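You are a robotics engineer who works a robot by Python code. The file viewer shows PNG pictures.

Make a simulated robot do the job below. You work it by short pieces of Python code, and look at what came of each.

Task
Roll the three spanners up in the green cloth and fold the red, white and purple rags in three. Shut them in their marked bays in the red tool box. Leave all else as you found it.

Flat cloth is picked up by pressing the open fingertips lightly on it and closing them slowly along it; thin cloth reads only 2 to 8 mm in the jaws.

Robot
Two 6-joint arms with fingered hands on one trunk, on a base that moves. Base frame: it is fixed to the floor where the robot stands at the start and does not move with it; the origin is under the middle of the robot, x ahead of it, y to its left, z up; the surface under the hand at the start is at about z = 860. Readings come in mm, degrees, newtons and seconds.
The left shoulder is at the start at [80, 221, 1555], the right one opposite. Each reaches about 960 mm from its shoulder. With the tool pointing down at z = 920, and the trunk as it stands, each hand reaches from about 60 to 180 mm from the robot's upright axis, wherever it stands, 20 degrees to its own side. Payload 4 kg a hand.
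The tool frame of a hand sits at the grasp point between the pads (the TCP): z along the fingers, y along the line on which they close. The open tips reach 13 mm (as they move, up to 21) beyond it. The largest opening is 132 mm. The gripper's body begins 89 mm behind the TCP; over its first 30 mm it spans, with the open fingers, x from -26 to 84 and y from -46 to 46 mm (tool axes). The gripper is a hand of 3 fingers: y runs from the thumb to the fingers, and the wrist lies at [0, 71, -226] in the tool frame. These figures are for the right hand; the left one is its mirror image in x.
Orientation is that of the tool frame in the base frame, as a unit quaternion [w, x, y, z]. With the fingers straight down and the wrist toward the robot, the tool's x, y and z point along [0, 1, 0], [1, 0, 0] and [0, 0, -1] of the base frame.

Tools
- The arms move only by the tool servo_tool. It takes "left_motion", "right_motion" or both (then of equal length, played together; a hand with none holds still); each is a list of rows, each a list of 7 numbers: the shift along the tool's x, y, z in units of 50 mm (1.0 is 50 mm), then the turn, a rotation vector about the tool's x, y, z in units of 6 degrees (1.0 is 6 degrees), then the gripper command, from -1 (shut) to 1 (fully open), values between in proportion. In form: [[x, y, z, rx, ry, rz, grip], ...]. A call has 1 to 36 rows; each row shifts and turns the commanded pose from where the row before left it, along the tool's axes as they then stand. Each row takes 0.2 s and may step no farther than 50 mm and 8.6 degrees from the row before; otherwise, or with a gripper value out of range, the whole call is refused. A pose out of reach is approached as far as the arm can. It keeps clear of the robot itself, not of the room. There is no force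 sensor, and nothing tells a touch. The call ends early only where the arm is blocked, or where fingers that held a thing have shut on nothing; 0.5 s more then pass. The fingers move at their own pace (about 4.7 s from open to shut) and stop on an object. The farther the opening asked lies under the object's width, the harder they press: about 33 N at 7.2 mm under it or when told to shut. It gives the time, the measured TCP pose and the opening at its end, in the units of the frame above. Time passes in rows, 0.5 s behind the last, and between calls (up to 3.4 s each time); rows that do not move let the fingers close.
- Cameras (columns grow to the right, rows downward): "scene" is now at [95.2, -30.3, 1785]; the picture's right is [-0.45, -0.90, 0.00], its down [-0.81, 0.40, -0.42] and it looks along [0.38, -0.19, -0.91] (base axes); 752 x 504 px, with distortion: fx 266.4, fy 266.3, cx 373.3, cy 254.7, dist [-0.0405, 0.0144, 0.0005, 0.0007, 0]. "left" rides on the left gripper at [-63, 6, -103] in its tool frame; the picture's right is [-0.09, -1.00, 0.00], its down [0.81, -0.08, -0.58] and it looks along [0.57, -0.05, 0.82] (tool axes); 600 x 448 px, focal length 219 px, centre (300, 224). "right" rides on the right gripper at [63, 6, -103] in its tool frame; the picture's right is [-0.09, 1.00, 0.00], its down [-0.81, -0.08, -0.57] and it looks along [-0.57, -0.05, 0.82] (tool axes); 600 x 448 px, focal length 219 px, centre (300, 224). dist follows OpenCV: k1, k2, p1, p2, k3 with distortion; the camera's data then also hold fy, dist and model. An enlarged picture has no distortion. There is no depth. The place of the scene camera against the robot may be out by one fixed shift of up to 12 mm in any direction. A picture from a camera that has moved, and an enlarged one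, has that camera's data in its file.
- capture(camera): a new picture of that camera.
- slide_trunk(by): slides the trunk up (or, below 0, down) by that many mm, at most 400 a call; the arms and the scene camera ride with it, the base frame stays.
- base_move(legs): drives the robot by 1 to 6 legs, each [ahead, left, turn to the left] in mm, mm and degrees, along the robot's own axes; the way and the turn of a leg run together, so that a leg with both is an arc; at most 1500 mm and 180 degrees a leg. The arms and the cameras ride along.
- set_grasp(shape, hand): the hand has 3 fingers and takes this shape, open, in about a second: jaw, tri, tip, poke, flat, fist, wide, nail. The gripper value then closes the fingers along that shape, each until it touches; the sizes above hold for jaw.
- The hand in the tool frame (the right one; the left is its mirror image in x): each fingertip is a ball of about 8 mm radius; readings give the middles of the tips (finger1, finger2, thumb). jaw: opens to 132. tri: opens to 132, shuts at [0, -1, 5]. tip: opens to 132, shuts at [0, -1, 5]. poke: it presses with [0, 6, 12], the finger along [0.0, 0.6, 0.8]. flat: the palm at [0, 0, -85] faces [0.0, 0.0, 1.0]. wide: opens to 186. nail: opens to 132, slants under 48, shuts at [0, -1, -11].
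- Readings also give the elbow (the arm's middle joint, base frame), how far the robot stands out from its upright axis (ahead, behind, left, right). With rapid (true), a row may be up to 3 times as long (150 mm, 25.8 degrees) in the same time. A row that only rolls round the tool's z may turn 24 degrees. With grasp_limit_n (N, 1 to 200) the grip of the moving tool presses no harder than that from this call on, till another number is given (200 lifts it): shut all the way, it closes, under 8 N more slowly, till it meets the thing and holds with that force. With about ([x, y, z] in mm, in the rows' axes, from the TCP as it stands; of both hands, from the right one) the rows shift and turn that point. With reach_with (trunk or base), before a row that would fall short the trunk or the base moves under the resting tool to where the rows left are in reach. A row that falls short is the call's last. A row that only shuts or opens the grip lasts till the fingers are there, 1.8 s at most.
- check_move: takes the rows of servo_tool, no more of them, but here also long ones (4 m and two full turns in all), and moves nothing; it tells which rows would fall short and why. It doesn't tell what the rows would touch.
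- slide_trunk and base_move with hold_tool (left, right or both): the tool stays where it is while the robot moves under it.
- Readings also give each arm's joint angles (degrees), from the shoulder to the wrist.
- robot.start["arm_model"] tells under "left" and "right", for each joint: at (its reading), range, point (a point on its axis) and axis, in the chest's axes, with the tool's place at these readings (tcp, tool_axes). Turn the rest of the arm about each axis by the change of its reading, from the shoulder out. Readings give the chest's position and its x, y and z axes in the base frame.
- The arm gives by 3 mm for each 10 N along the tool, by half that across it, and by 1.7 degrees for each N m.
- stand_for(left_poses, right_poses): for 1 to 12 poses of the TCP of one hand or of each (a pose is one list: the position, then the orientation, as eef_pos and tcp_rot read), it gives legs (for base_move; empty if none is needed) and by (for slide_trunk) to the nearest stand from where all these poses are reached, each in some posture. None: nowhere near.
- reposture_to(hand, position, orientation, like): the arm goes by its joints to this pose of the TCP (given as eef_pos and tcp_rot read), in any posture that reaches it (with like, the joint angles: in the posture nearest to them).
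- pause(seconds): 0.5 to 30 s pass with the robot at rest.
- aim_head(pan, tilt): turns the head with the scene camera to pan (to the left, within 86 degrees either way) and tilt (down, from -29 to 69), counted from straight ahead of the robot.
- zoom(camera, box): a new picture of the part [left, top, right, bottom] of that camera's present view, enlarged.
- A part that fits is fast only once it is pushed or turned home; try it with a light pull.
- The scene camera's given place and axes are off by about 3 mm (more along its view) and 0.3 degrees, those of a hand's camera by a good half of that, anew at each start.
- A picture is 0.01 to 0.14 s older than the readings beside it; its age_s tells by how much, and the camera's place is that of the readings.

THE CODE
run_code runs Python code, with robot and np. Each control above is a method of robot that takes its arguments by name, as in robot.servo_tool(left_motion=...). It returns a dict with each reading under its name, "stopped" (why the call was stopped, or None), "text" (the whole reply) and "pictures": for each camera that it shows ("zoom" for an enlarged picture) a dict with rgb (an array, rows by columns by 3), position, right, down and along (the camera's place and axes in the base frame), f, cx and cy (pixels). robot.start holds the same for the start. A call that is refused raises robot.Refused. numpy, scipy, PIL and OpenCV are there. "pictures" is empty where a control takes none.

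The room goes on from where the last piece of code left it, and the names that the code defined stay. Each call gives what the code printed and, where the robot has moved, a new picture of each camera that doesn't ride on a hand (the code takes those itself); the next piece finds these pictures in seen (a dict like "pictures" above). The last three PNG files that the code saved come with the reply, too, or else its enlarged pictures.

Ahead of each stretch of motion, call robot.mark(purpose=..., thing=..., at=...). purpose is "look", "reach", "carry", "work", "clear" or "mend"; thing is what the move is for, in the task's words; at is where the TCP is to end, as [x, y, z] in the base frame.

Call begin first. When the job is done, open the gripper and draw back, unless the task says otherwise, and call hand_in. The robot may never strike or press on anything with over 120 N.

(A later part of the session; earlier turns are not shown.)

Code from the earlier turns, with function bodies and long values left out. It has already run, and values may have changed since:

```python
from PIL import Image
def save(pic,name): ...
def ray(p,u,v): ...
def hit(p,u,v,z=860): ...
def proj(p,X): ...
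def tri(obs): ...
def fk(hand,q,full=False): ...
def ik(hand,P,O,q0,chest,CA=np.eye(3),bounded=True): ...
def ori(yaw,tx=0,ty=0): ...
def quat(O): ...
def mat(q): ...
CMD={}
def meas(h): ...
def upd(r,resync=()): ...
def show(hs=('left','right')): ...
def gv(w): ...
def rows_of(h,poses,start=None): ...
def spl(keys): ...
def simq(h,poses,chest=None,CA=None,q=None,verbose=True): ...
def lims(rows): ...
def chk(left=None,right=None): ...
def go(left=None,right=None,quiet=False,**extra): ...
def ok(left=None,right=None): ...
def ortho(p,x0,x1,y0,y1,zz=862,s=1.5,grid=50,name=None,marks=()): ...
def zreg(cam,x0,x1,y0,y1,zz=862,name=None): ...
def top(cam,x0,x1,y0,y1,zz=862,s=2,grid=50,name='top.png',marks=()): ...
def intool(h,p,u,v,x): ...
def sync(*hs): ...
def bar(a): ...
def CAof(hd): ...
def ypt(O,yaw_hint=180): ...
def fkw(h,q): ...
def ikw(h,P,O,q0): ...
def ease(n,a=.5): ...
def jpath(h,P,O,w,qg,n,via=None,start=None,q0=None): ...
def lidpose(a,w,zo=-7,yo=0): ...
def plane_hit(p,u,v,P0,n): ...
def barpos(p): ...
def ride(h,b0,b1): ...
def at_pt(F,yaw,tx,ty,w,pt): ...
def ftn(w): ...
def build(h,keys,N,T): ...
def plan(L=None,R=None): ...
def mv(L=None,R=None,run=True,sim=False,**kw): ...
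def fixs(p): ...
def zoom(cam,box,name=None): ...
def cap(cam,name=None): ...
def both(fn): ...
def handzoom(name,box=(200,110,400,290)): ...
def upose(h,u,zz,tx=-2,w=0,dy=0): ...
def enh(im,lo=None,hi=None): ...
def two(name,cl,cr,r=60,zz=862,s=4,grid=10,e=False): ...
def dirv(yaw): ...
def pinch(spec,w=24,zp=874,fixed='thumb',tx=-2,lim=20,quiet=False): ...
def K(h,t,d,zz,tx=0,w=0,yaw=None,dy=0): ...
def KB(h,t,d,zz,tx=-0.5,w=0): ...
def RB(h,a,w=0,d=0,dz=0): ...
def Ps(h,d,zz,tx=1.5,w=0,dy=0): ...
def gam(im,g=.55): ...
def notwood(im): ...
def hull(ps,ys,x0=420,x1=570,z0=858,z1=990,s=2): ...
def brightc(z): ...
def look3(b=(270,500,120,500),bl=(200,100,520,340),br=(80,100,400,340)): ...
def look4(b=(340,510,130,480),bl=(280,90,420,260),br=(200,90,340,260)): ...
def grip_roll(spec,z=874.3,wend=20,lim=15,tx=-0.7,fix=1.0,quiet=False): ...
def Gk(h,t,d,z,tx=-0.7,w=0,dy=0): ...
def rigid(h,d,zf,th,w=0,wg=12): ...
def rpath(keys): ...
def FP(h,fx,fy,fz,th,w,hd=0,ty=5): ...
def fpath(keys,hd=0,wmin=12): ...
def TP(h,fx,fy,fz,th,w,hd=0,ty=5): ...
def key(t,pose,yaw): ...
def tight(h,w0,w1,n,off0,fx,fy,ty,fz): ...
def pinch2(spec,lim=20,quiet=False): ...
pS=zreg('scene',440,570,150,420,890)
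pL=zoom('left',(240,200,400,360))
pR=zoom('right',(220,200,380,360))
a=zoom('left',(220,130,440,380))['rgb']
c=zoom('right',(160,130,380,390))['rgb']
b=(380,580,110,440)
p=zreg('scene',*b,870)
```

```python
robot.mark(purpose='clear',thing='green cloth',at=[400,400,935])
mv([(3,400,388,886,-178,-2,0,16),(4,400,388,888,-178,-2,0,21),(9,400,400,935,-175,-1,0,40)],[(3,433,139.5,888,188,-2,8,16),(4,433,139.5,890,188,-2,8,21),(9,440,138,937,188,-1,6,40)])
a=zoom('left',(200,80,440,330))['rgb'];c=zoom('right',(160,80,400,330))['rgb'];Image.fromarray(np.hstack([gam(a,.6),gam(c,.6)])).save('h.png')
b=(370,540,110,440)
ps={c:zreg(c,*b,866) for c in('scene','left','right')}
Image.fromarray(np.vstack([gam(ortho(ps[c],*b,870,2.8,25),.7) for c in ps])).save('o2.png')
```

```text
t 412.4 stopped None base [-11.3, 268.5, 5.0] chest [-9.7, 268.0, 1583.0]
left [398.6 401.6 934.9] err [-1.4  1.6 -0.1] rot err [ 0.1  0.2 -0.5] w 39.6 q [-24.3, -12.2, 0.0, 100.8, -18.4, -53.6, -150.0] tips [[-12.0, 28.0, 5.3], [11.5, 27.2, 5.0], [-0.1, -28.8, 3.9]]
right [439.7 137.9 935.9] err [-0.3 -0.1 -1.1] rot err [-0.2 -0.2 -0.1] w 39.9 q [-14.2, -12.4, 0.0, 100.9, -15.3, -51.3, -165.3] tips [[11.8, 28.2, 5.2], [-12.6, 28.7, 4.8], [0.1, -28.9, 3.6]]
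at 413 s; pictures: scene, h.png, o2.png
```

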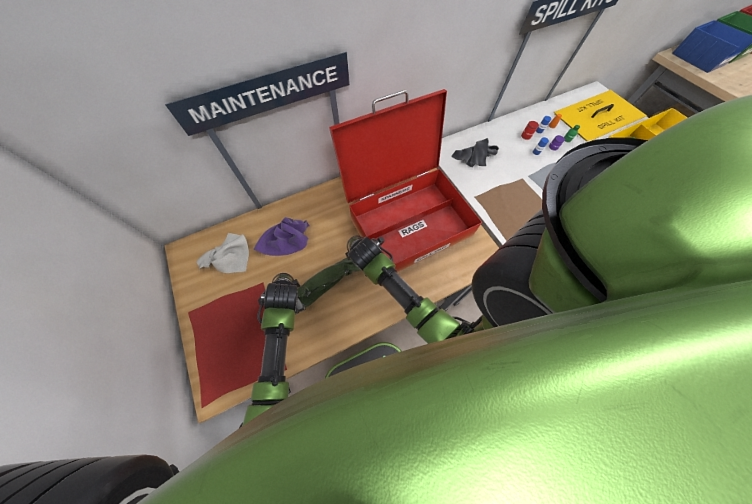

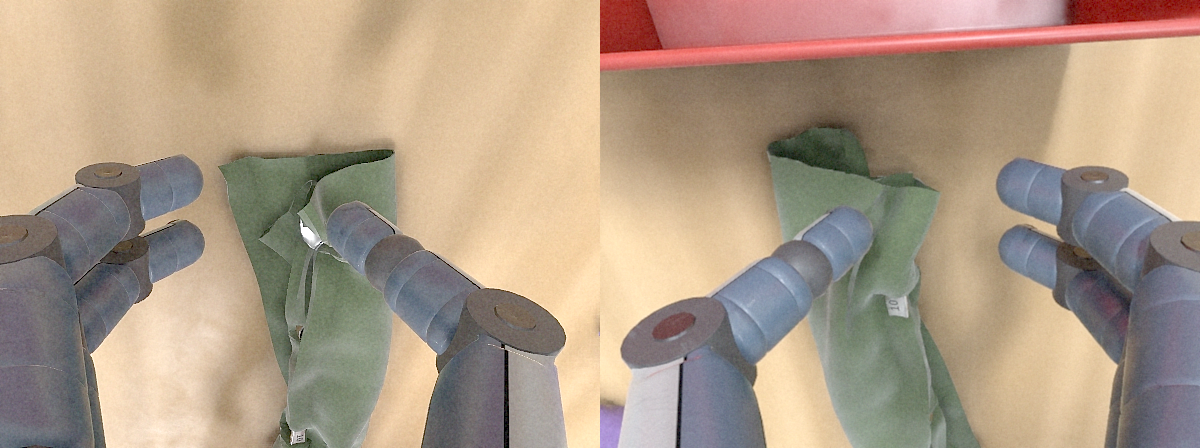

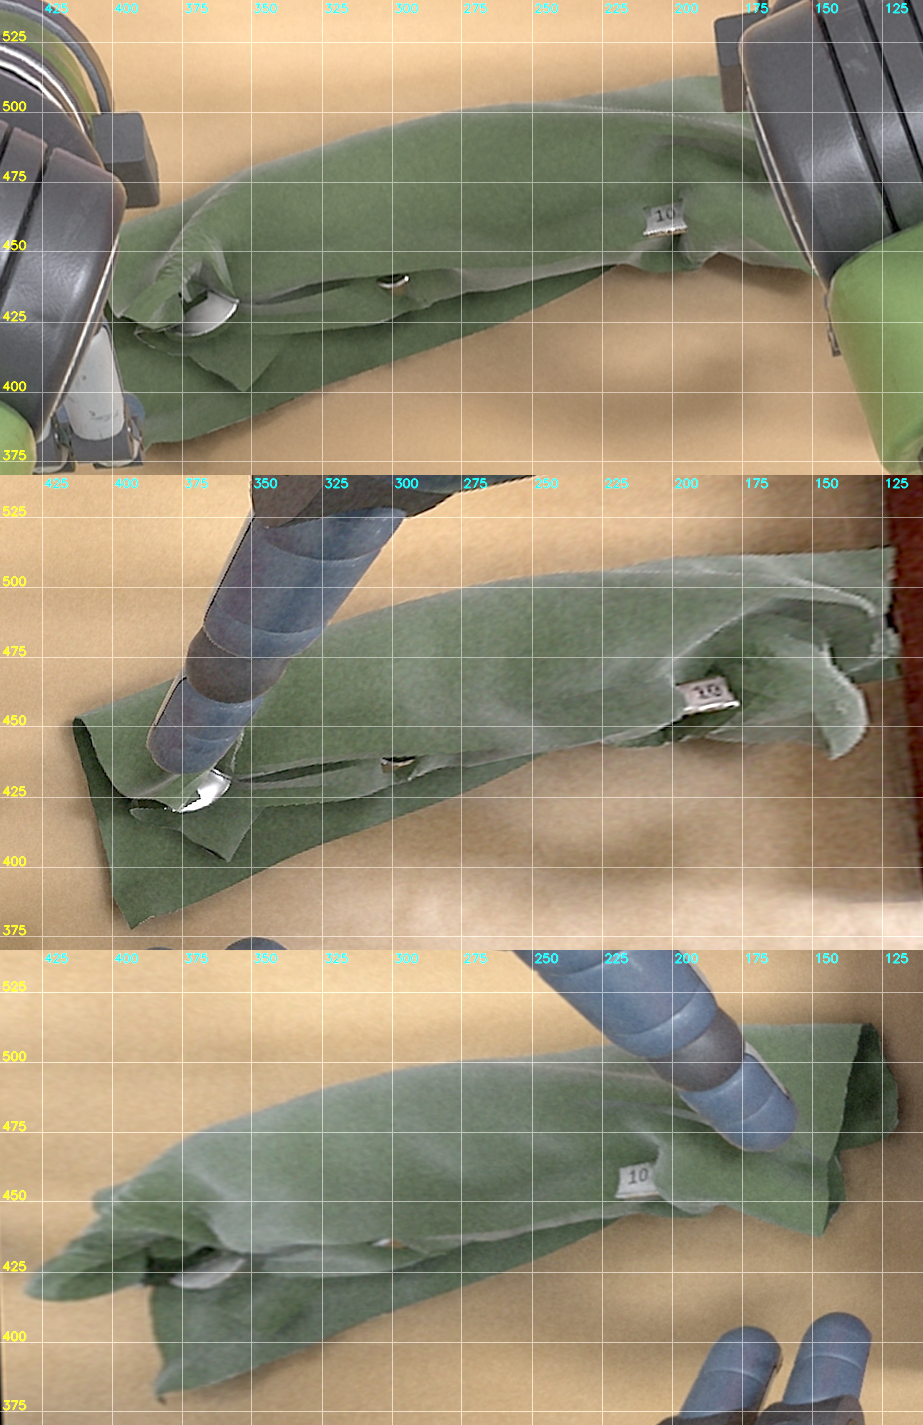

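```python
a=zoom('left',(260,120,380,230))['rgb'];c=zoom('right',(205,125,325,225))['rgb'];Image.fromarray(np.hstack([gam(a,.55),gam(c,.55)])).save('h.png')
two('t.png',(425,390),(480,145),r=50,zz=866,s=6,grid=10,e=True)
```

```text
at 417 s; pictures: h.png, t.png
```

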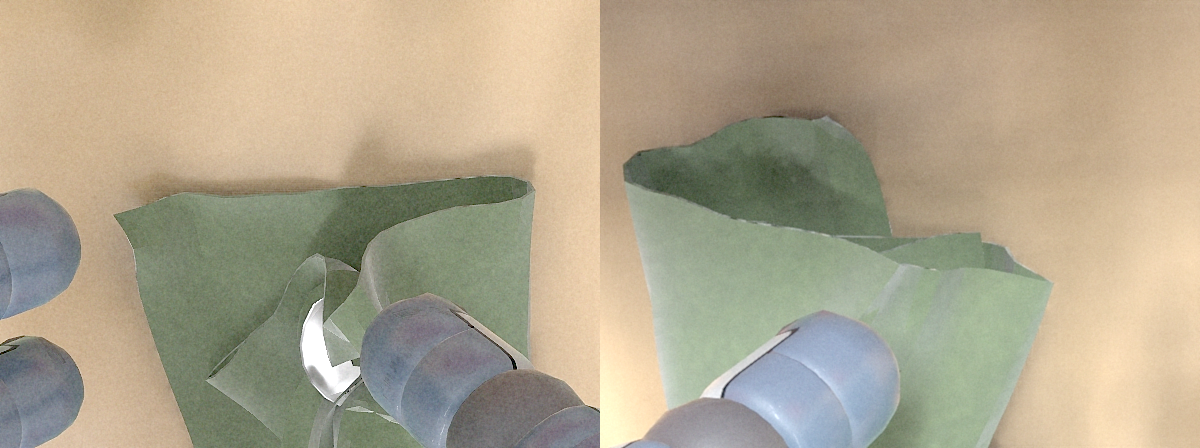

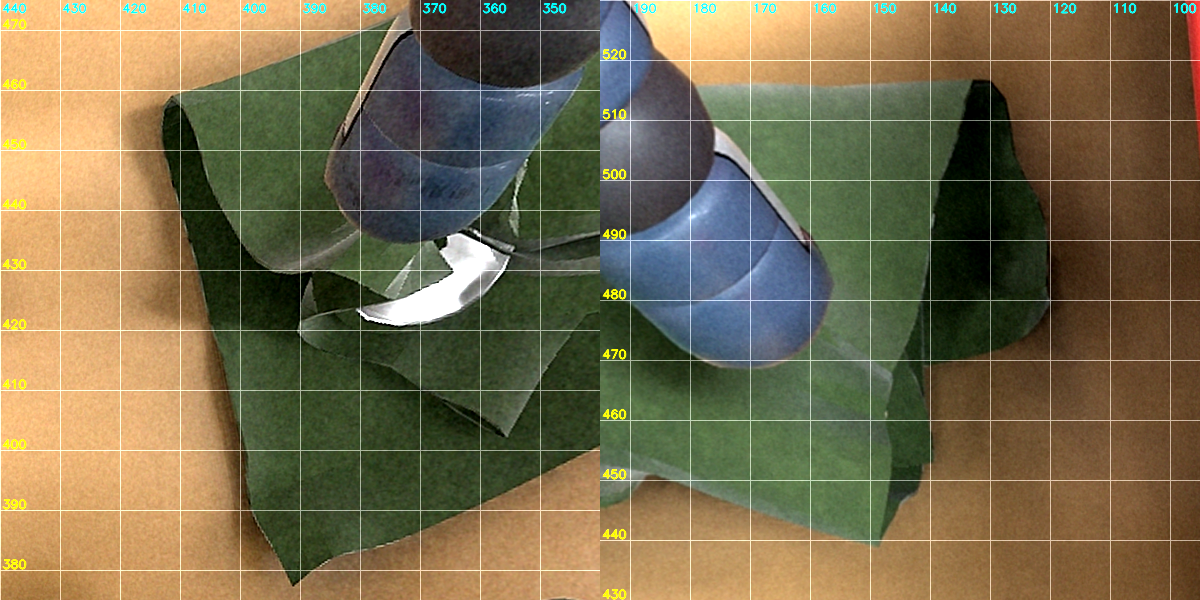

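```python
robot.mark(purpose='mend',thing='green cloth',at=[447,404,873])
mv([(3,425,404,915,-182,-1,0,24),(7,439,405.5,892,-187,-1,0,20)],[(3,482,136,920,188,-3,7,22),(7,510,135.5,894,188,-4,8,16)],quiet=True)
r=pinch2({'left':dict(x=439,y=405.5,yaw=-187,tx=-1,w=20,z=872.8,fix=1),'right':dict(x=510,y=135.5,yaw=188,tx=-4,ty=8,w=16,z=874.0,fix=-1)})
if not r['stopped']:
    pl,pr=CMD['left'][0],CMD['right'][0]
    mv([(2,pl[0]+1,pl[1]-.5,881,-187,-1,0,0),(7,pl[0]+6,pl[1]-4,915,-184,-1,0,0)],[(2,pr[0]+1,pr[1]+1,882,188,-4,8,0),(7,pr[0]+4,pr[1]+5,916,188,-3,8,0)])
a=zoom('left',(170,90,430,350))['rgb'];c=zoom('right',(170,90,430,350))['rgb'];Image.fromarray(np.hstack([gam(a,.6),gam(c,.6)])).save('h.png')
b=(380,580,110,440);p=zreg('scene',*b,870);Image.fromarray(gam(ortho(p,*b,868,2.8,25),.7)).save('o.png')
```

```text
t 421.2 stopped None base [-11.2, 268.5, 5.0] chest [-9.2, 268.3, 1583.1]
left [446.5 405.2 873.2] err [-1.6  0.8  0.4] rot err [-0.2 -0.1 -0.5] w 3.9 q [-18.7, -4.0, 0.0, 82.4, -6.0, -39.6, -170.5] tips [[-11.4, 6.0, 2.8], [11.9, 6.3, 2.8], [0.0, -3.8, 1.3]]
right [503.7 134.5 875.1] err [1.  0.  1.1] rot err [ 0.1 -0.4  0.1] w 3.6 q [-11.2, 0.5, 0.0, 78.0, -16.1, -43.9, -166.6] tips [[12.4, 2.1, 2.2], [-12.2, 5.3, 3.4], [-0.4, -2.7, -0.4]]
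t 423.3 stopped None base [-11.3, 268.5, 5.0] chest [-8.7, 268.1, 1583.0]
left [452.6 401.9 914.6] err [-1.5  1.5 -0.4] rot err [-0.1  0.1 -0.6] w 0.0 q [-19.6, -4.5, 0.0, 90.1, -8.5, -47.3, -166.3] tips [[-11.8, 2.7, 3.2], [11.5, 6.2, 4.6], [-0.7, -2.3, 1.1]]
right [506.4 139.  915.3] err [-0.3 -0.5 -0.7] rot err [0.2 0.  0. ] w 3.2 q [-11.7, -0.9, 0.0, 86.4, -14.9, -50.2, -168.2] tips [[12.4, 2.1, 2.2], [-12.2, 5.3, 3.4], [-0.4, -2.7, -0.4]]
at 424 s; pictures: scene, h.png, o.png
```

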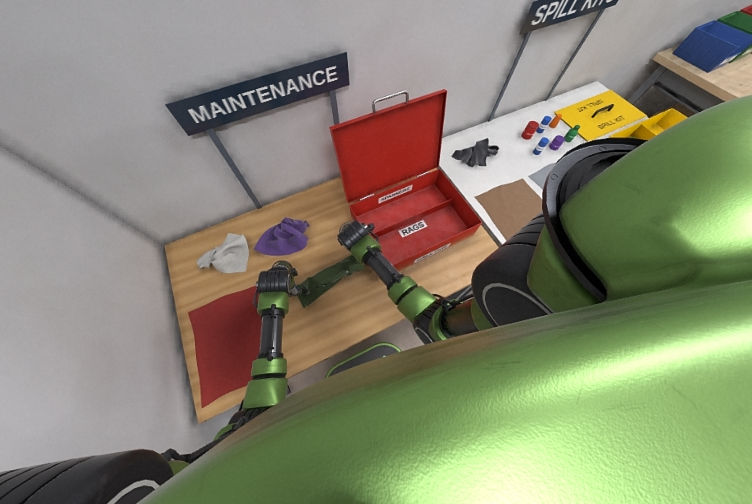

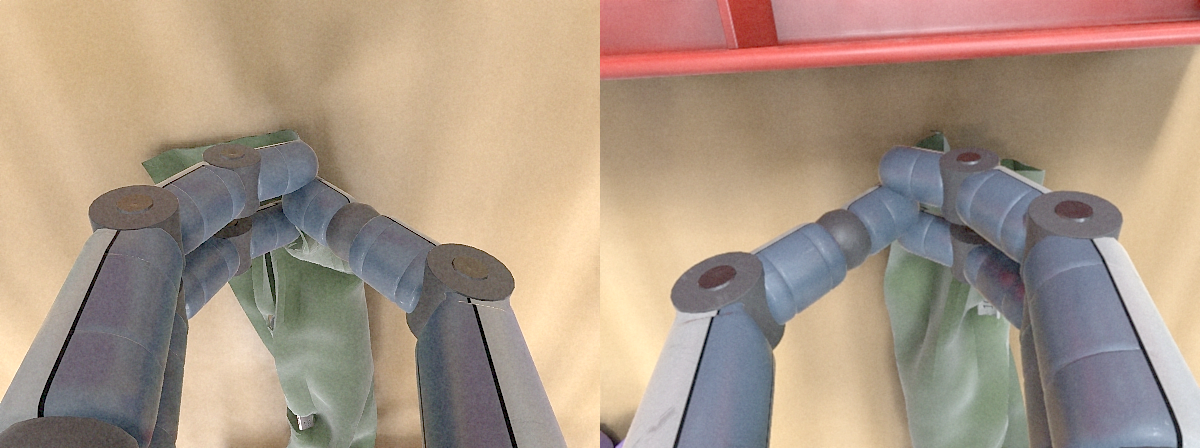

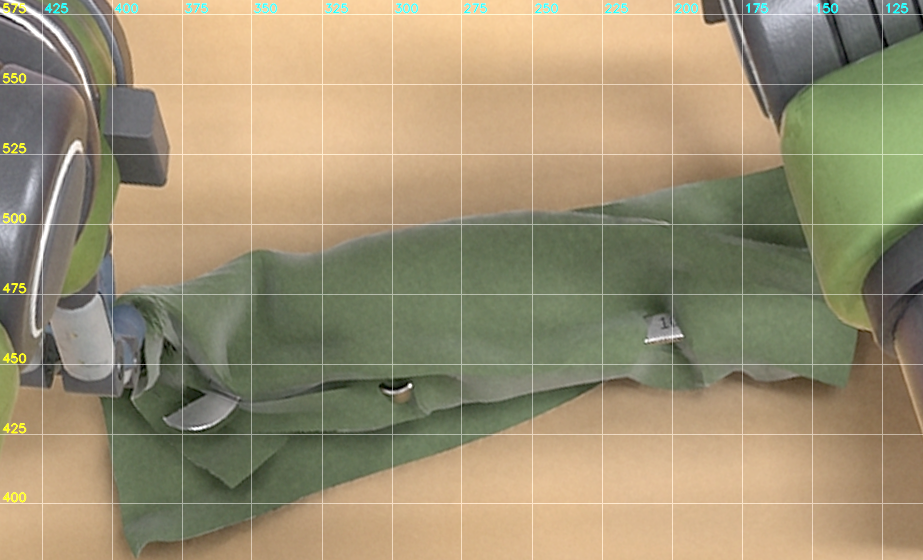

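```python
robot.mark(purpose='mend',thing='green cloth',at=[440,394,960])
mv([(9,442,394,960,-180,-1,0,0)],[(9,492,143,961,188,-2,6,0)])
a=zoom('left',(170,90,430,350))['rgb'];c=zoom('right',(170,90,430,350))['rgb'];Image.fromarray(np.hstack([gam(a,.6),gam(c,.6)])).save('h.png')
b=(380,580,110,440);p=zreg('scene',*b,870);Image.fromarray(gam(ortho(p,*b,868,2.8,25),.7)).save('o.png')
```

```text
t 426.3 stopped None base [-11.3, 268.5, 5.0] chest [-8.9, 268.0, 1583.0]
left [440.2 395.1 959.9] err [-1.8  1.1 -0.1] rot err [-0.   0.1 -0.8] w 0.0 q [-22.0, -6.6, 0.0, 99.9, -12.2, -56.1, -160.4] tips [[-11.4, 2.3, 3.7], [11.8, 4.5, 5.0], [-0.1, -1.6, 1.1]]
right [491.3 142.5 960.7] err [-0.7 -0.5 -0.3] rot err [ 0.1 -0.4  0.1] w 3.2 q [-12.0, -4.8, 0.0, 98.0, -12.4, -56.2, -169.7] tips [[12.4, 2.1, 2.2], [-12.2, 5.3, 3.4], [-0.4, -2.7, -0.4]]
at 427 s; pictures: scene, h.png, o.png
```

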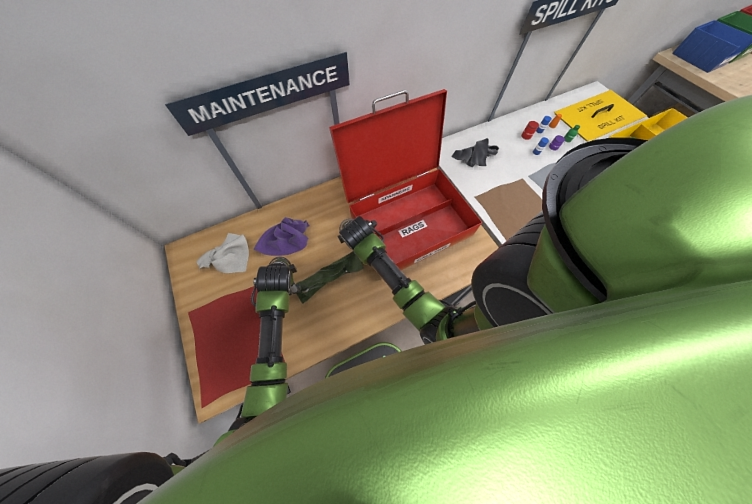

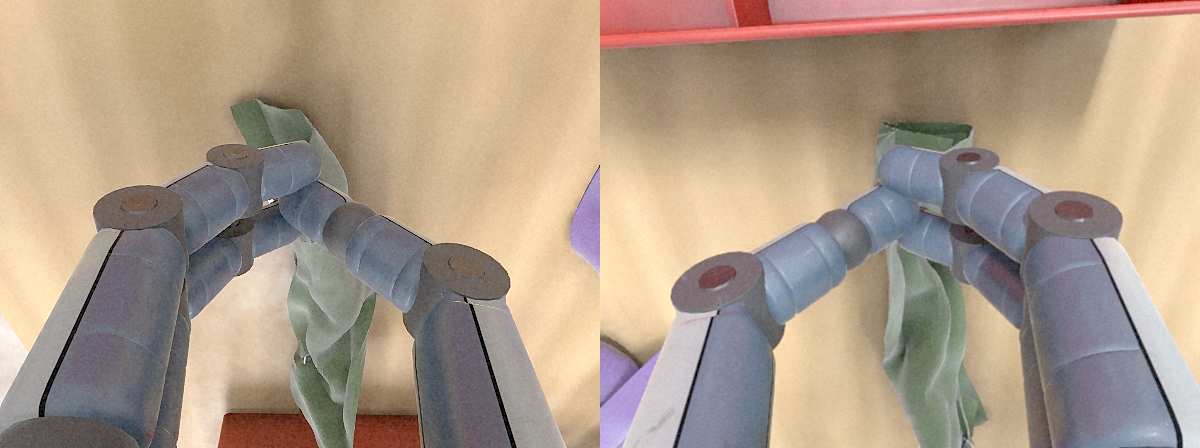

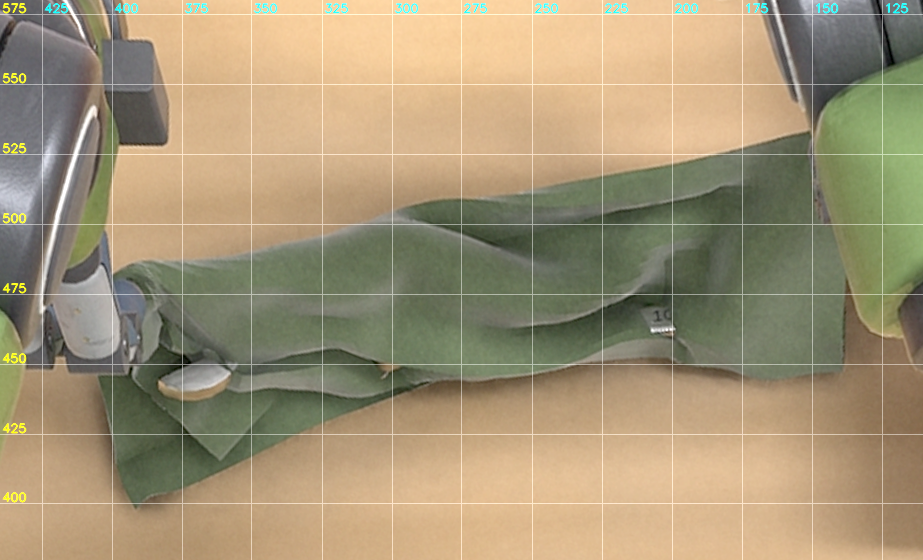

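```python
robot.mark(purpose='mend',thing='green cloth',at=[418,388,895])
mv([(8,418,388,896,-165,-1,0,18)],None)
a=zoom('left',(200,100,400,280))['rgb'];bb=(375,475,340,440);o=gam(ortho(zreg('left',*bb,864),*bb,864,4.48,10),.6)
Image.fromarray(np.hstack([gam(a,.6),o])).save('h.png')
b=(380,580,110,440);p=zreg('scene',*b,870);Image.fromarray(gam(ortho(p,*b,868,2.8,25),.7)).save('o.png')
```

```text
t 428.9 stopped None base [-11.3, 268.5, 5.0] chest [-9.2, 268.0, 1583.0]
left [416.6 388.9 895.8] err [-1.4  0.9 -0.2] rot err [ 0.2  0.1 -0.7] w 16.7 q [-27.2, -7.0, 0.0, 89.4, -28.2, -52.9, -132.2] tips [[-12.5, 16.9, 5.1], [11.7, 17.3, 4.7], [0.0, -18.3, 3.6]]
at 429 s; pictures: scene, h.png, o.png
```

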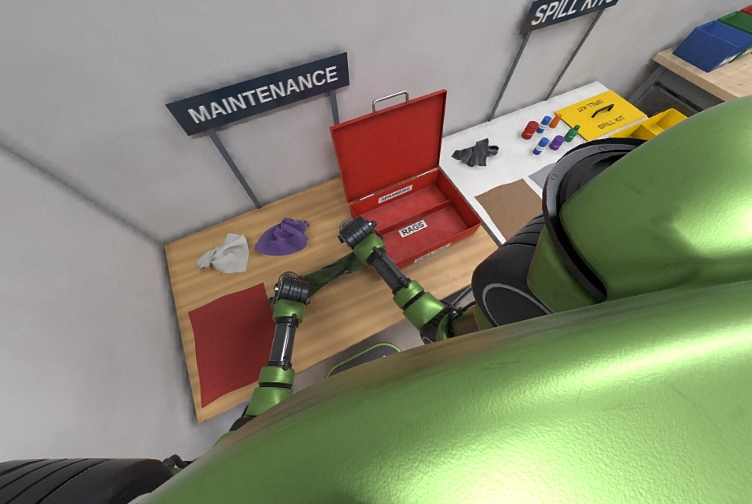

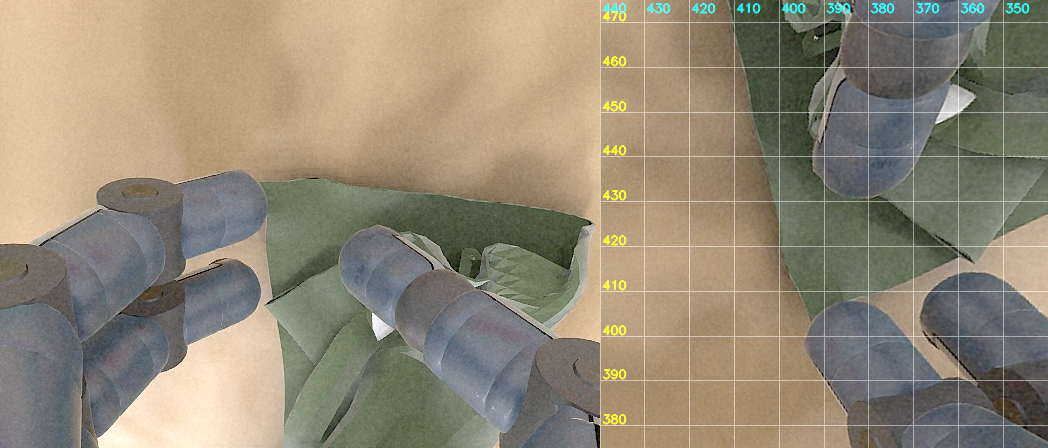

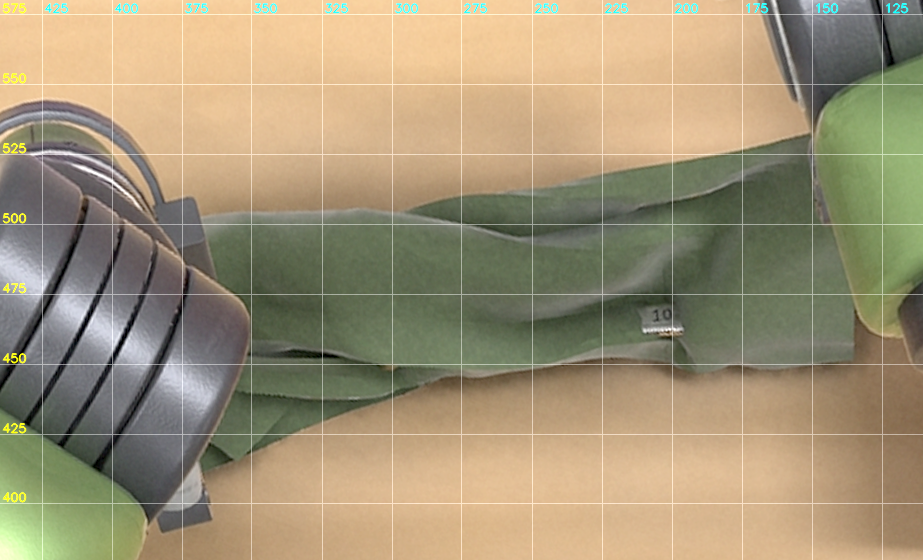

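```python
robot.mark(purpose='mend',thing='green cloth',at=[426,393,873])
mv([(3,426,392.3,886,-167,-1.5,0,16)],None,quiet=True)
r=pinch2({'left':dict(x=426,y=392.3,yaw=-167,tx=-1.5,w=16,z=872.3,fix=0)})
if not r['stopped']:
    mv([(2,426,394,880,-167,-1.5,0,0),(5,432,404,893,-167,-1.5,0,0)],None)
a=zoom('left',(200,100,400,300))['rgb'];c=cap('left')['rgb'];Image.fromarray(np.hstack([gam(a,.6),gam(c,.6)])).save('h.png')
```

```text
t 433.4 stopped None base [-11.3, 268.5, 5.0] chest [-9.2, 268.0, 1583.0]
left [424.6 393.3 872.8] err [-1.4  1.   0.5] rot err [-0.   0.1 -0.7] w 1.6 q [-25.4, -5.2, 0.0, 83.7, -26.9, -47.9, -134.6] tips [[-12.4, 3.2, 3.4], [12.3, 3.3, 3.5], [-0.4, -0.7, 0.4]]
t 435.0 stopped None base [-11.3, 268.5, 5.0] chest [-9.0, 268.1, 1583.0]
left [430.9 405.  893.2] err [-1.1  1.   0.2] rot err [-0.   0.1 -0.7] w 0.6 q [-23.1, -5.7, 0.0, 87.8, -24.2, -50.2, -139.3] tips [[-12.2, 5.8, 3.5], [12.1, 5.3, 4.3], [-0.4, -3.9, 2.7]]
at 435 s; pictures: scene, h.png
```

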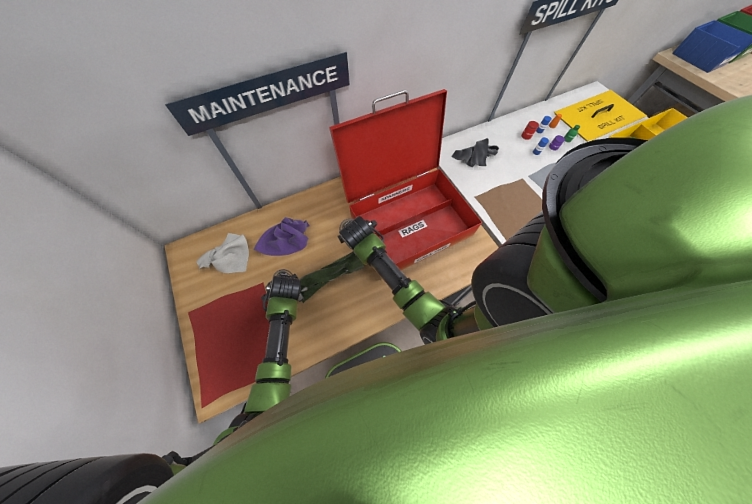

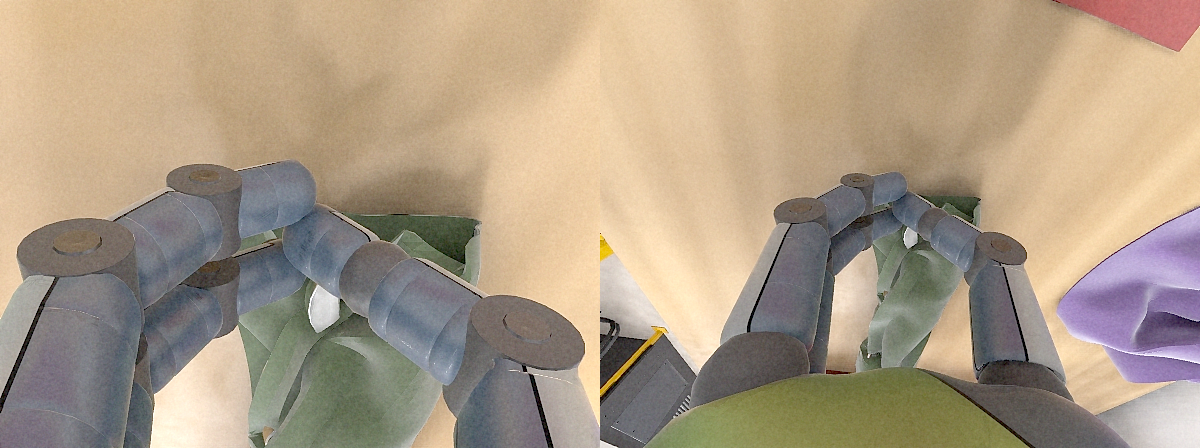

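```python
robot.mark(purpose='mend',thing='green cloth',at=[484,398,905])
mv([(3,445,403,912,-170,-2,0,14),(8,484,398,908,-176,-2,0,28)],None)
a=zoom('left',(200,100,400,300))['rgb'];bb=(430,530,330,430);o=gam(ortho(zreg('left',*bb,868),*bb,868,4.48,10),.6)
Image.fromarray(np.hstack([gam(a,.6),o])).save('h.png')
b=(380,580,110,440);p=zreg('scene',*b,870);Image.fromarray(gam(ortho(p,*b,868,2.8,25),.7)).save('o.png')
```

```text
t 437.4 stopped None base [-11.3, 268.5, 5.0] chest [-8.6, 268.0, 1583.0]
left [482.7 398.1 908.1] err [-1.3  0.1  0.1] rot err [ 0.3  0.2 -0.6] w 27.1 q [-20.4, 1.4, 0.0, 82.9, -15.5, -48.9, -154.8] tips [[-11.4, 22.3, 5.0], [12.2, 22.1, 4.7], [0.6, -22.9, 4.3]]
at 438 s; pictures: scene, h.png, o.png
```

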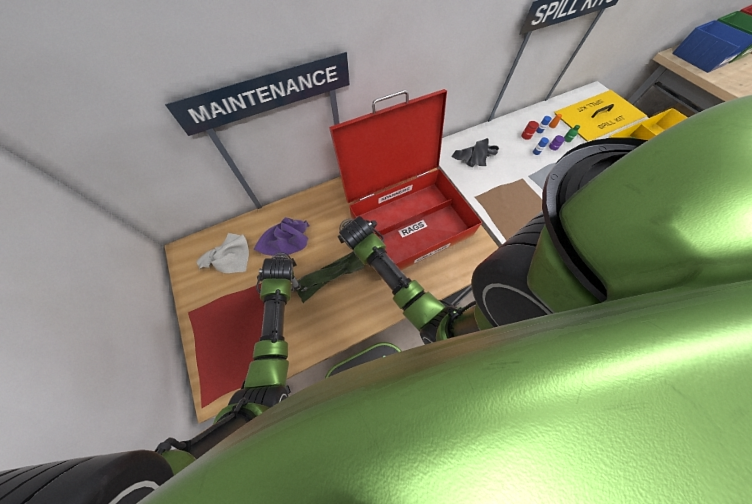

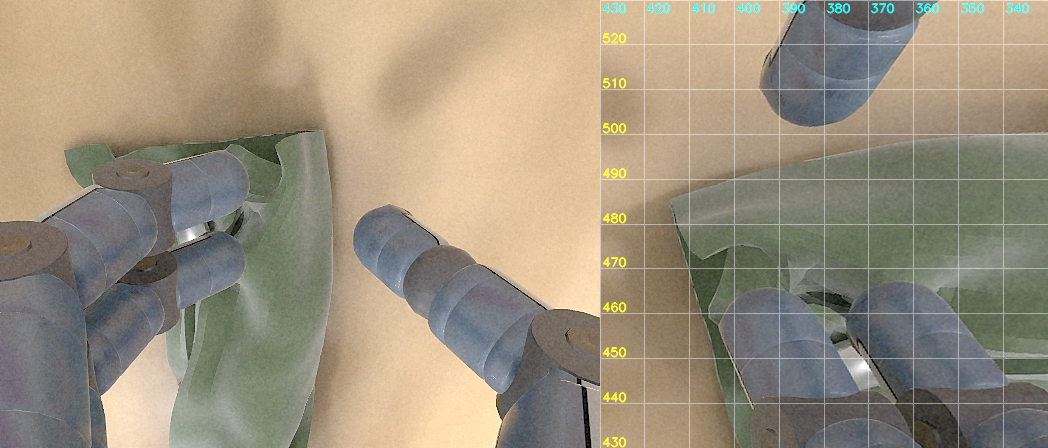

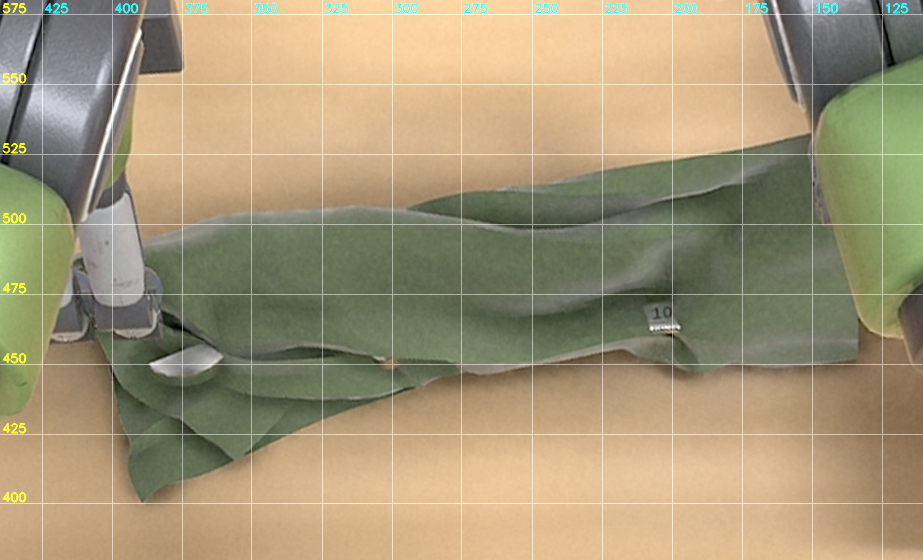

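```python
robot.mark(purpose='mend',thing='green cloth',at=[476,403,873])
mv([(3,485,402.5,892,-181,-4,0,22)],None,quiet=True)
r=pinch2({'left':dict(x=486,y=402.5,yaw=-181,tx=-4,w=22,z=873.0,fix=-1)})
if not r['stopped']:
    mv([(2,476,402,881,-181,-4,0,0),(7,468,396,915,-179,-3,0,0)],[(7,492,148,955,188,-2,6,0)])
a=zoom('left',(170,90,430,350))['rgb'];c=zoom('right',(170,90,430,350))['rgb'];Image.fromarray(np.hstack([gam(a,.6),gam(c,.6)])).save('h.png')
b=(380,580,110,440);p=zreg('scene',*b,870);Image.fromarray(gam(ortho(p,*b,868,2.8,25),.7)).save('o.png')
```

```text
t 441.0 stopped None base [-11.2, 268.5, 5.0] chest [-9.9, 267.7, 1583.1]
left [476.1 402.4 877.2] err [ 0.2 -0.3  4.2] rot err [-0.2 -0.1 -0.5] w 11.6 q [-18.6, 2.3, 0.0, 76.7, -9.9, -43.8, -162.9] tips [[-12.6, 7.4, 2.7], [11.4, 6.4, 0.9], [0.1, -5.1, -0.4]]
t 443.0 stopped None base [-11.3, 268.5, 5.0] chest [-9.0, 268.0, 1583.0]
left [466.7 396.4 914.8] err [-1.3  0.4 -0.2] rot err [ 0.2 -0.1 -0.6] w 7.5 q [-20.6, -0.9, 0.0, 86.6, -12.7, -50.4, -159.1] tips [[-11.9, 6.6, 2.7], [11.8, 5.9, 1.8], [-0.3, -5.4, 0.1]]
right [491.  147.8 954.9] err [-1.  -0.2 -0.1] rot err [ 0.1 -0.4  0.1] w 3.2 q [-12.8, -4.5, 0.0, 96.8, -13.1, -55.4, -168.5] tips [[12.4, 2.1, 2.2], [-12.2, 5.3, 3.4], [-0.4, -2.7, -0.4]]
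at 443 s; pictures: scene, h.png, o.png
```

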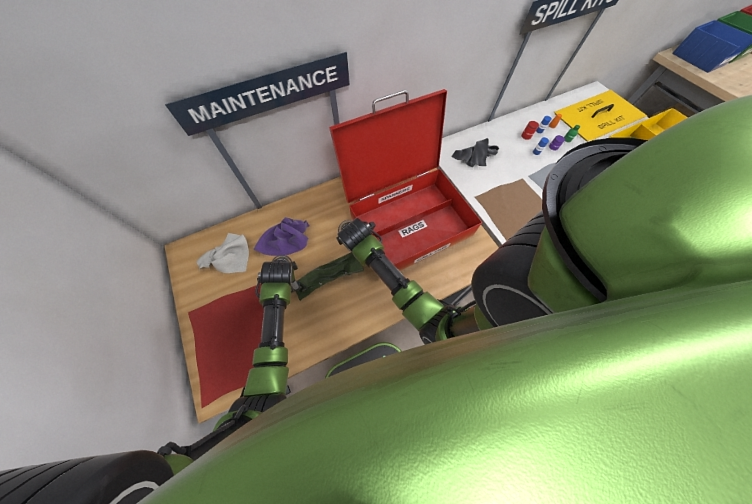

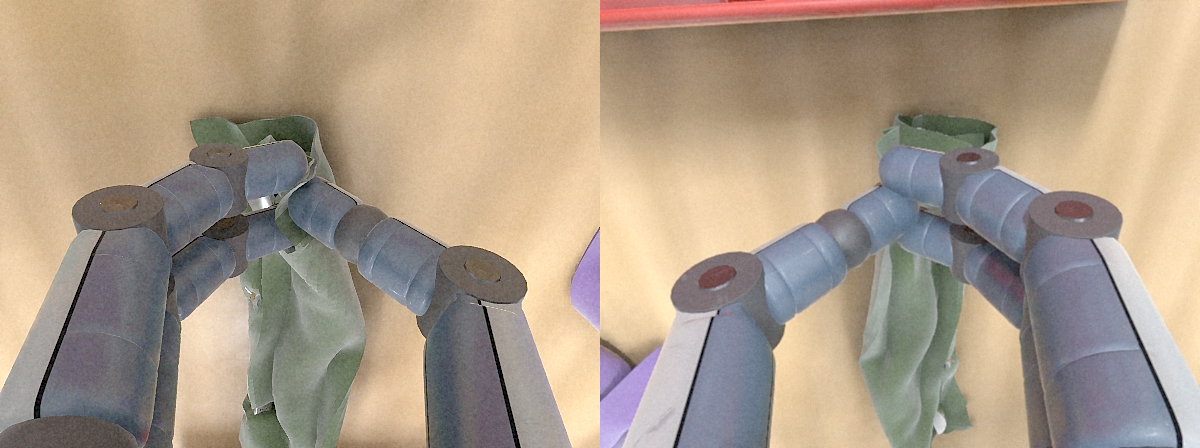

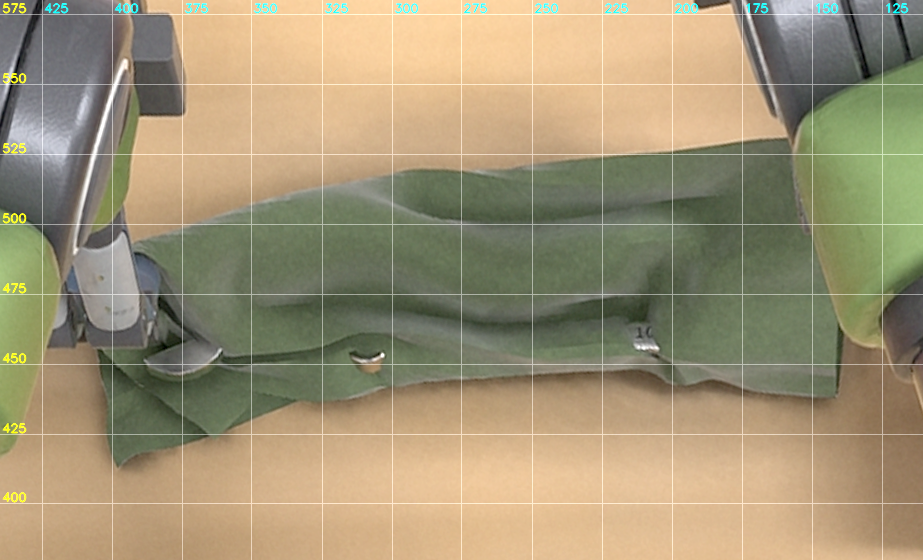

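```python
robot.mark(purpose='mend',thing='green cloth',at=[445,392,985])
mv([(6,460,393,955,-178,-2,0,0),(12,448,392,985,-177,-1,0,0)],[(6,486,146,975,187,-2,5,0),(12,474,146,990,186,-1,3,0)])
a=zoom('left',(200,90,400,350))['rgb'];c=zoom('right',(200,90,400,350))['rgb'];Image.fromarray(np.hstack([gam(a,.6),gam(c,.6)])).save('h.png')
p=zreg('scene',400,560,130,430,900);Image.fromarray(gam(p['rgb'],.7)).save('z.png')
```

```text
t 446.4 stopped None base [-11.3, 268.5, 5.0] chest [-9.2, 267.9, 1583.0]
left [446.4 392.8 984.5] err [-1.6  0.8 -0.5] rot err [ 0.1  0.1 -0.6] w 7.3 q [-22.7, -5.6, 0.0, 102.9, -14.5, -60.8, -157.0] tips [[-11.9, 6.6, 2.7], [11.8, 5.9, 1.8], [-0.2, -3.9, 0.5]]
right [472.8 145.7 989.8] err [-1.2 -0.3 -0.2] rot err [ 0.1 -0.1  0. ] w 3.2 q [-11.8, -7.9, 0.0, 106.0, -10.4, -60.1, -168.2] tips [[12.4, 2.1, 2.2], [-12.2, 5.3, 3.4], [-0.4, -2.7, -0.4]]
at 447 s; pictures: scene, h.png, z.png
```

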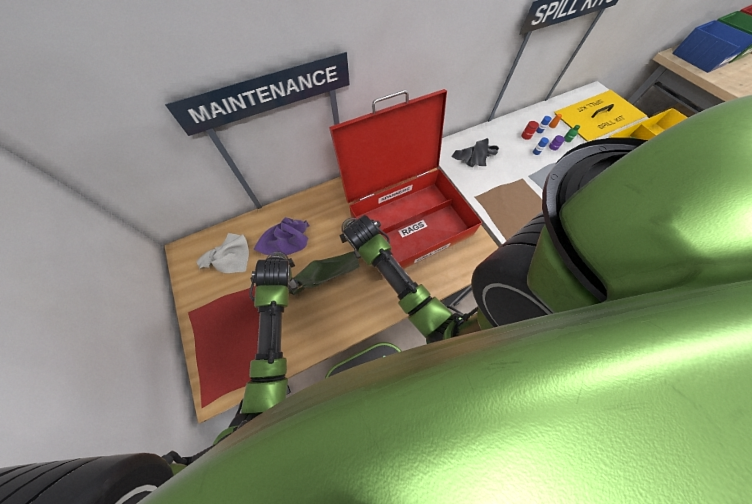

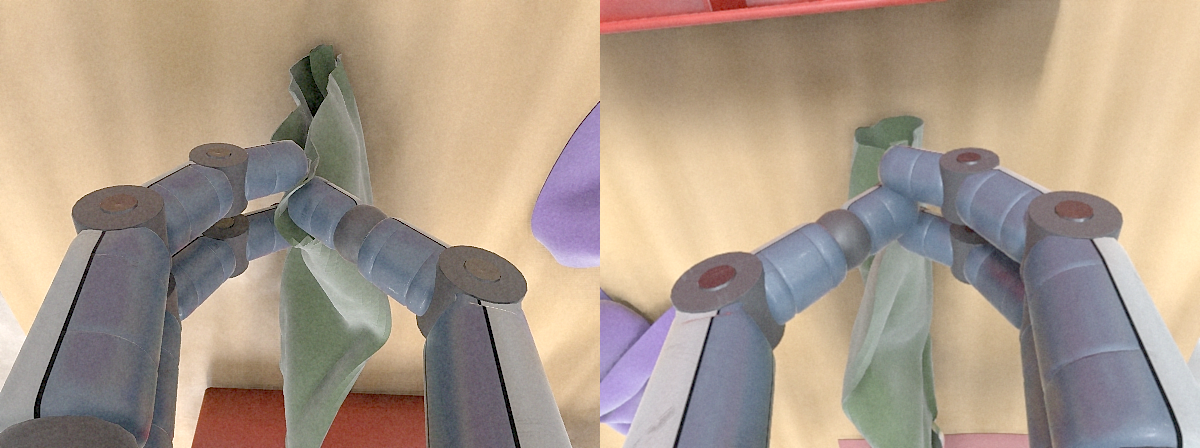

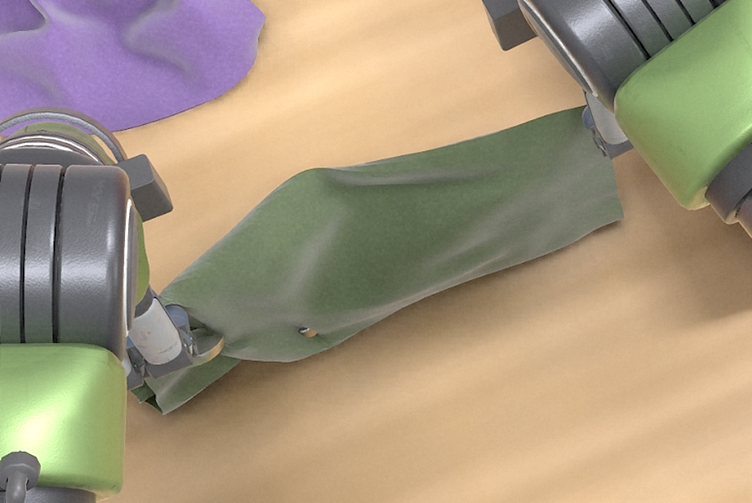

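```python
robot.mark(purpose='mend',thing='green cloth',at=[435,392,1025])
mv([(10,435,393,1025,-177,-1,0,0)],[(10,460,146,1015,185,-1,1,0)])
a=zoom('left',(200,90,400,350))['rgb'];c=zoom('right',(200,90,400,350))['rgb'];Image.fromarray(np.hstack([gam(a,.6),gam(c,.6)])).save('h.png')
p=zreg('scene',400,560,130,430,910);Image.fromarray(gam(p['rgb'],.7)).save('z.png')
```

```text
t 450.0 stopped None base [-11.3, 268.5, 5.0] chest [-9.2, 268.0, 1583.0]
left [ 433.8  394.4 1025. ] err [-1.2  1.4  0. ] rot err [ 0.1  0.1 -0.7] w 7.3 q [-23.1, -7.0, 0.0, 111.1, -13.9, -67.5, -158.5] tips [[-11.9, 6.6, 2.7], [11.8, 5.9, 1.8], [-0.2, -3.9, 0.5]]
right [ 458.8  145.3 1014.7] err [-1.2 -0.7 -0.3] rot err [-0.3 -0.2  0.1] w 3.2 q [-11.5, -10.0, 0.0, 112.1, -9.1, -63.8, -167.9] tips [[12.4, 2.1, 2.2], [-12.2, 5.3, 3.4], [-0.4, -2.7, -0.4]]
at 450 s; pictures: scene, h.png, z.png
```

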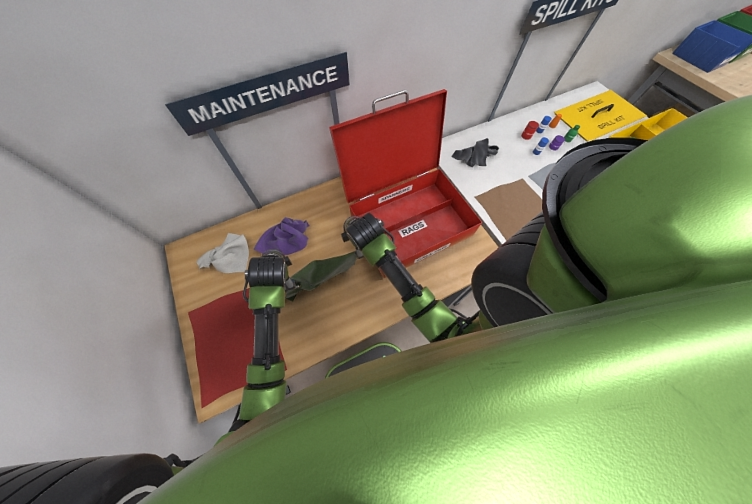

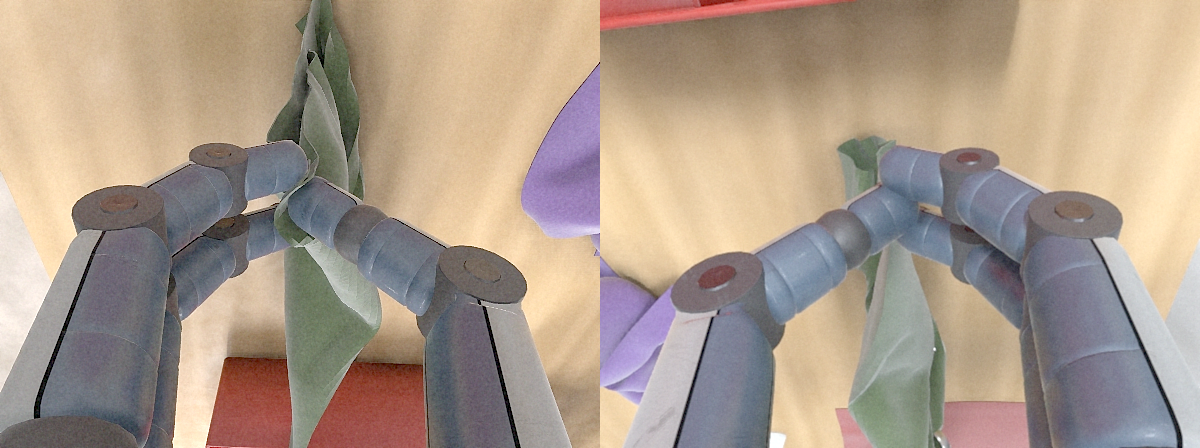

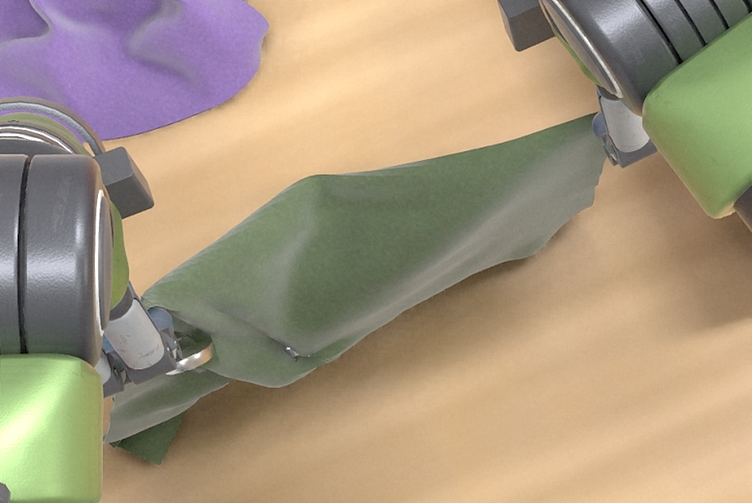

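```python
robot.mark(purpose='mend',thing='green cloth',at=[432,440,1045])
mv([(4,432,440,1045,-176,-1,0,0)],[(4,457,193,1032,185,-1,0,0)])
a=zoom('left',(200,0,400,350))['rgb'];c=zoom('right',(200,90,400,380))['rgb'];Image.fromarray(np.hstack([gam(a,.6),gam(c,.6)])).save('h.png')
p=zreg('scene',400,560,170,480,910);Image.fromarray(gam(p['rgb'],.7)).save('z.png')
```

```text
t 451.8 stopped None base [-11.3, 268.5, 5.0] chest [-9.0, 268.6, 1583.0]
left [ 431.2  441.7 1045. ] err [-0.8  1.7  0. ] rot err [ 0.1  0.2 -0.8] w 7.2 q [-15.4, -8.6, 0.0, 116.0, -9.2, -69.5, -166.2] tips [[-11.9, 6.6, 2.7], [11.8, 5.9, 1.8], [-0.2, -3.9, 0.5]]
right [ 456.4  193.2 1032.5] err [-0.6  0.2  0.5] rot err [ 0.  -0.2 -0.3] w 3.2 q [-18.8, -7.7, 0.0, 112.9, -13.0, -68.0, -160.0] tips [[12.4, 2.1, 2.2], [-11.5, 5.0, 3.2], [-0.4, -2.7, -0.4]]
at 452 s; pictures: scene, h.png, z.png
```

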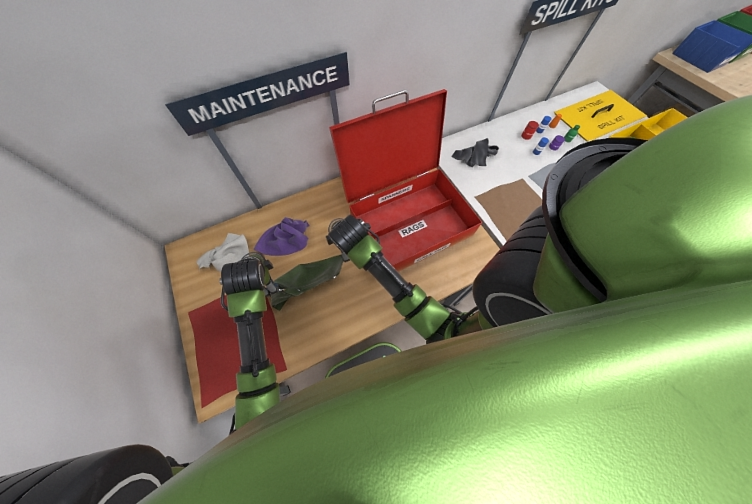

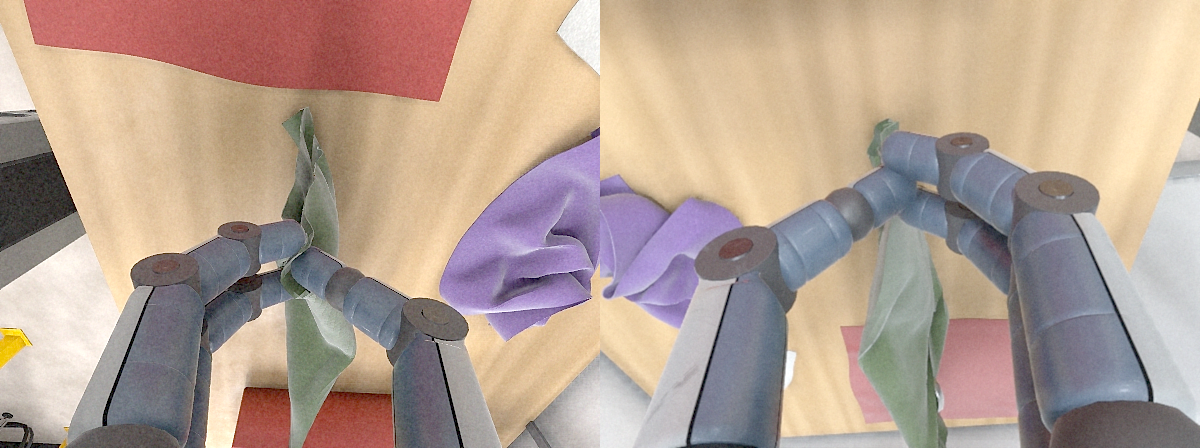

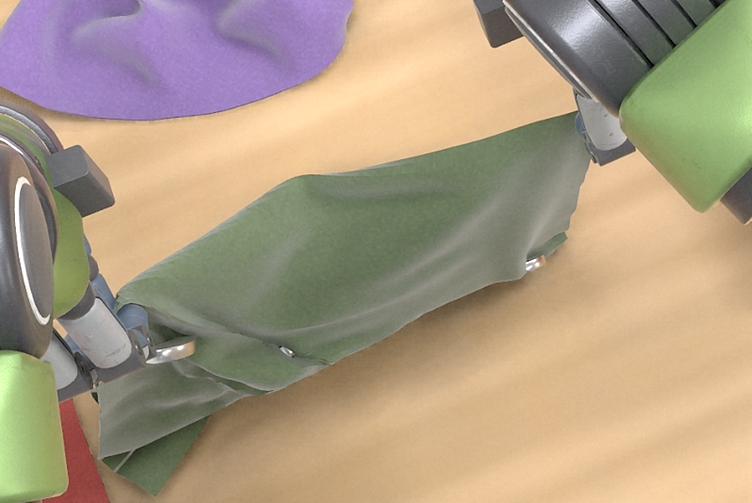

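```python
pJ=zreg('scene',400,470,400,470,1000);pK=zreg('scene',430,490,215,275,880);pR=zoom('right',(285,315,355,385));pL=zoom('left',(255,150,345,260))
Image.fromarray(np.hstack([gam(pJ['rgb'],.6),gam(pK['rgb'],.6)])).save('z.png');Image.fromarray(np.hstack([gam(pL['rgb'],.55),gam(pR['rgb'],.55)])).save('h.png')
```

```text
at 456 s; pictures: z.png, h.png
```

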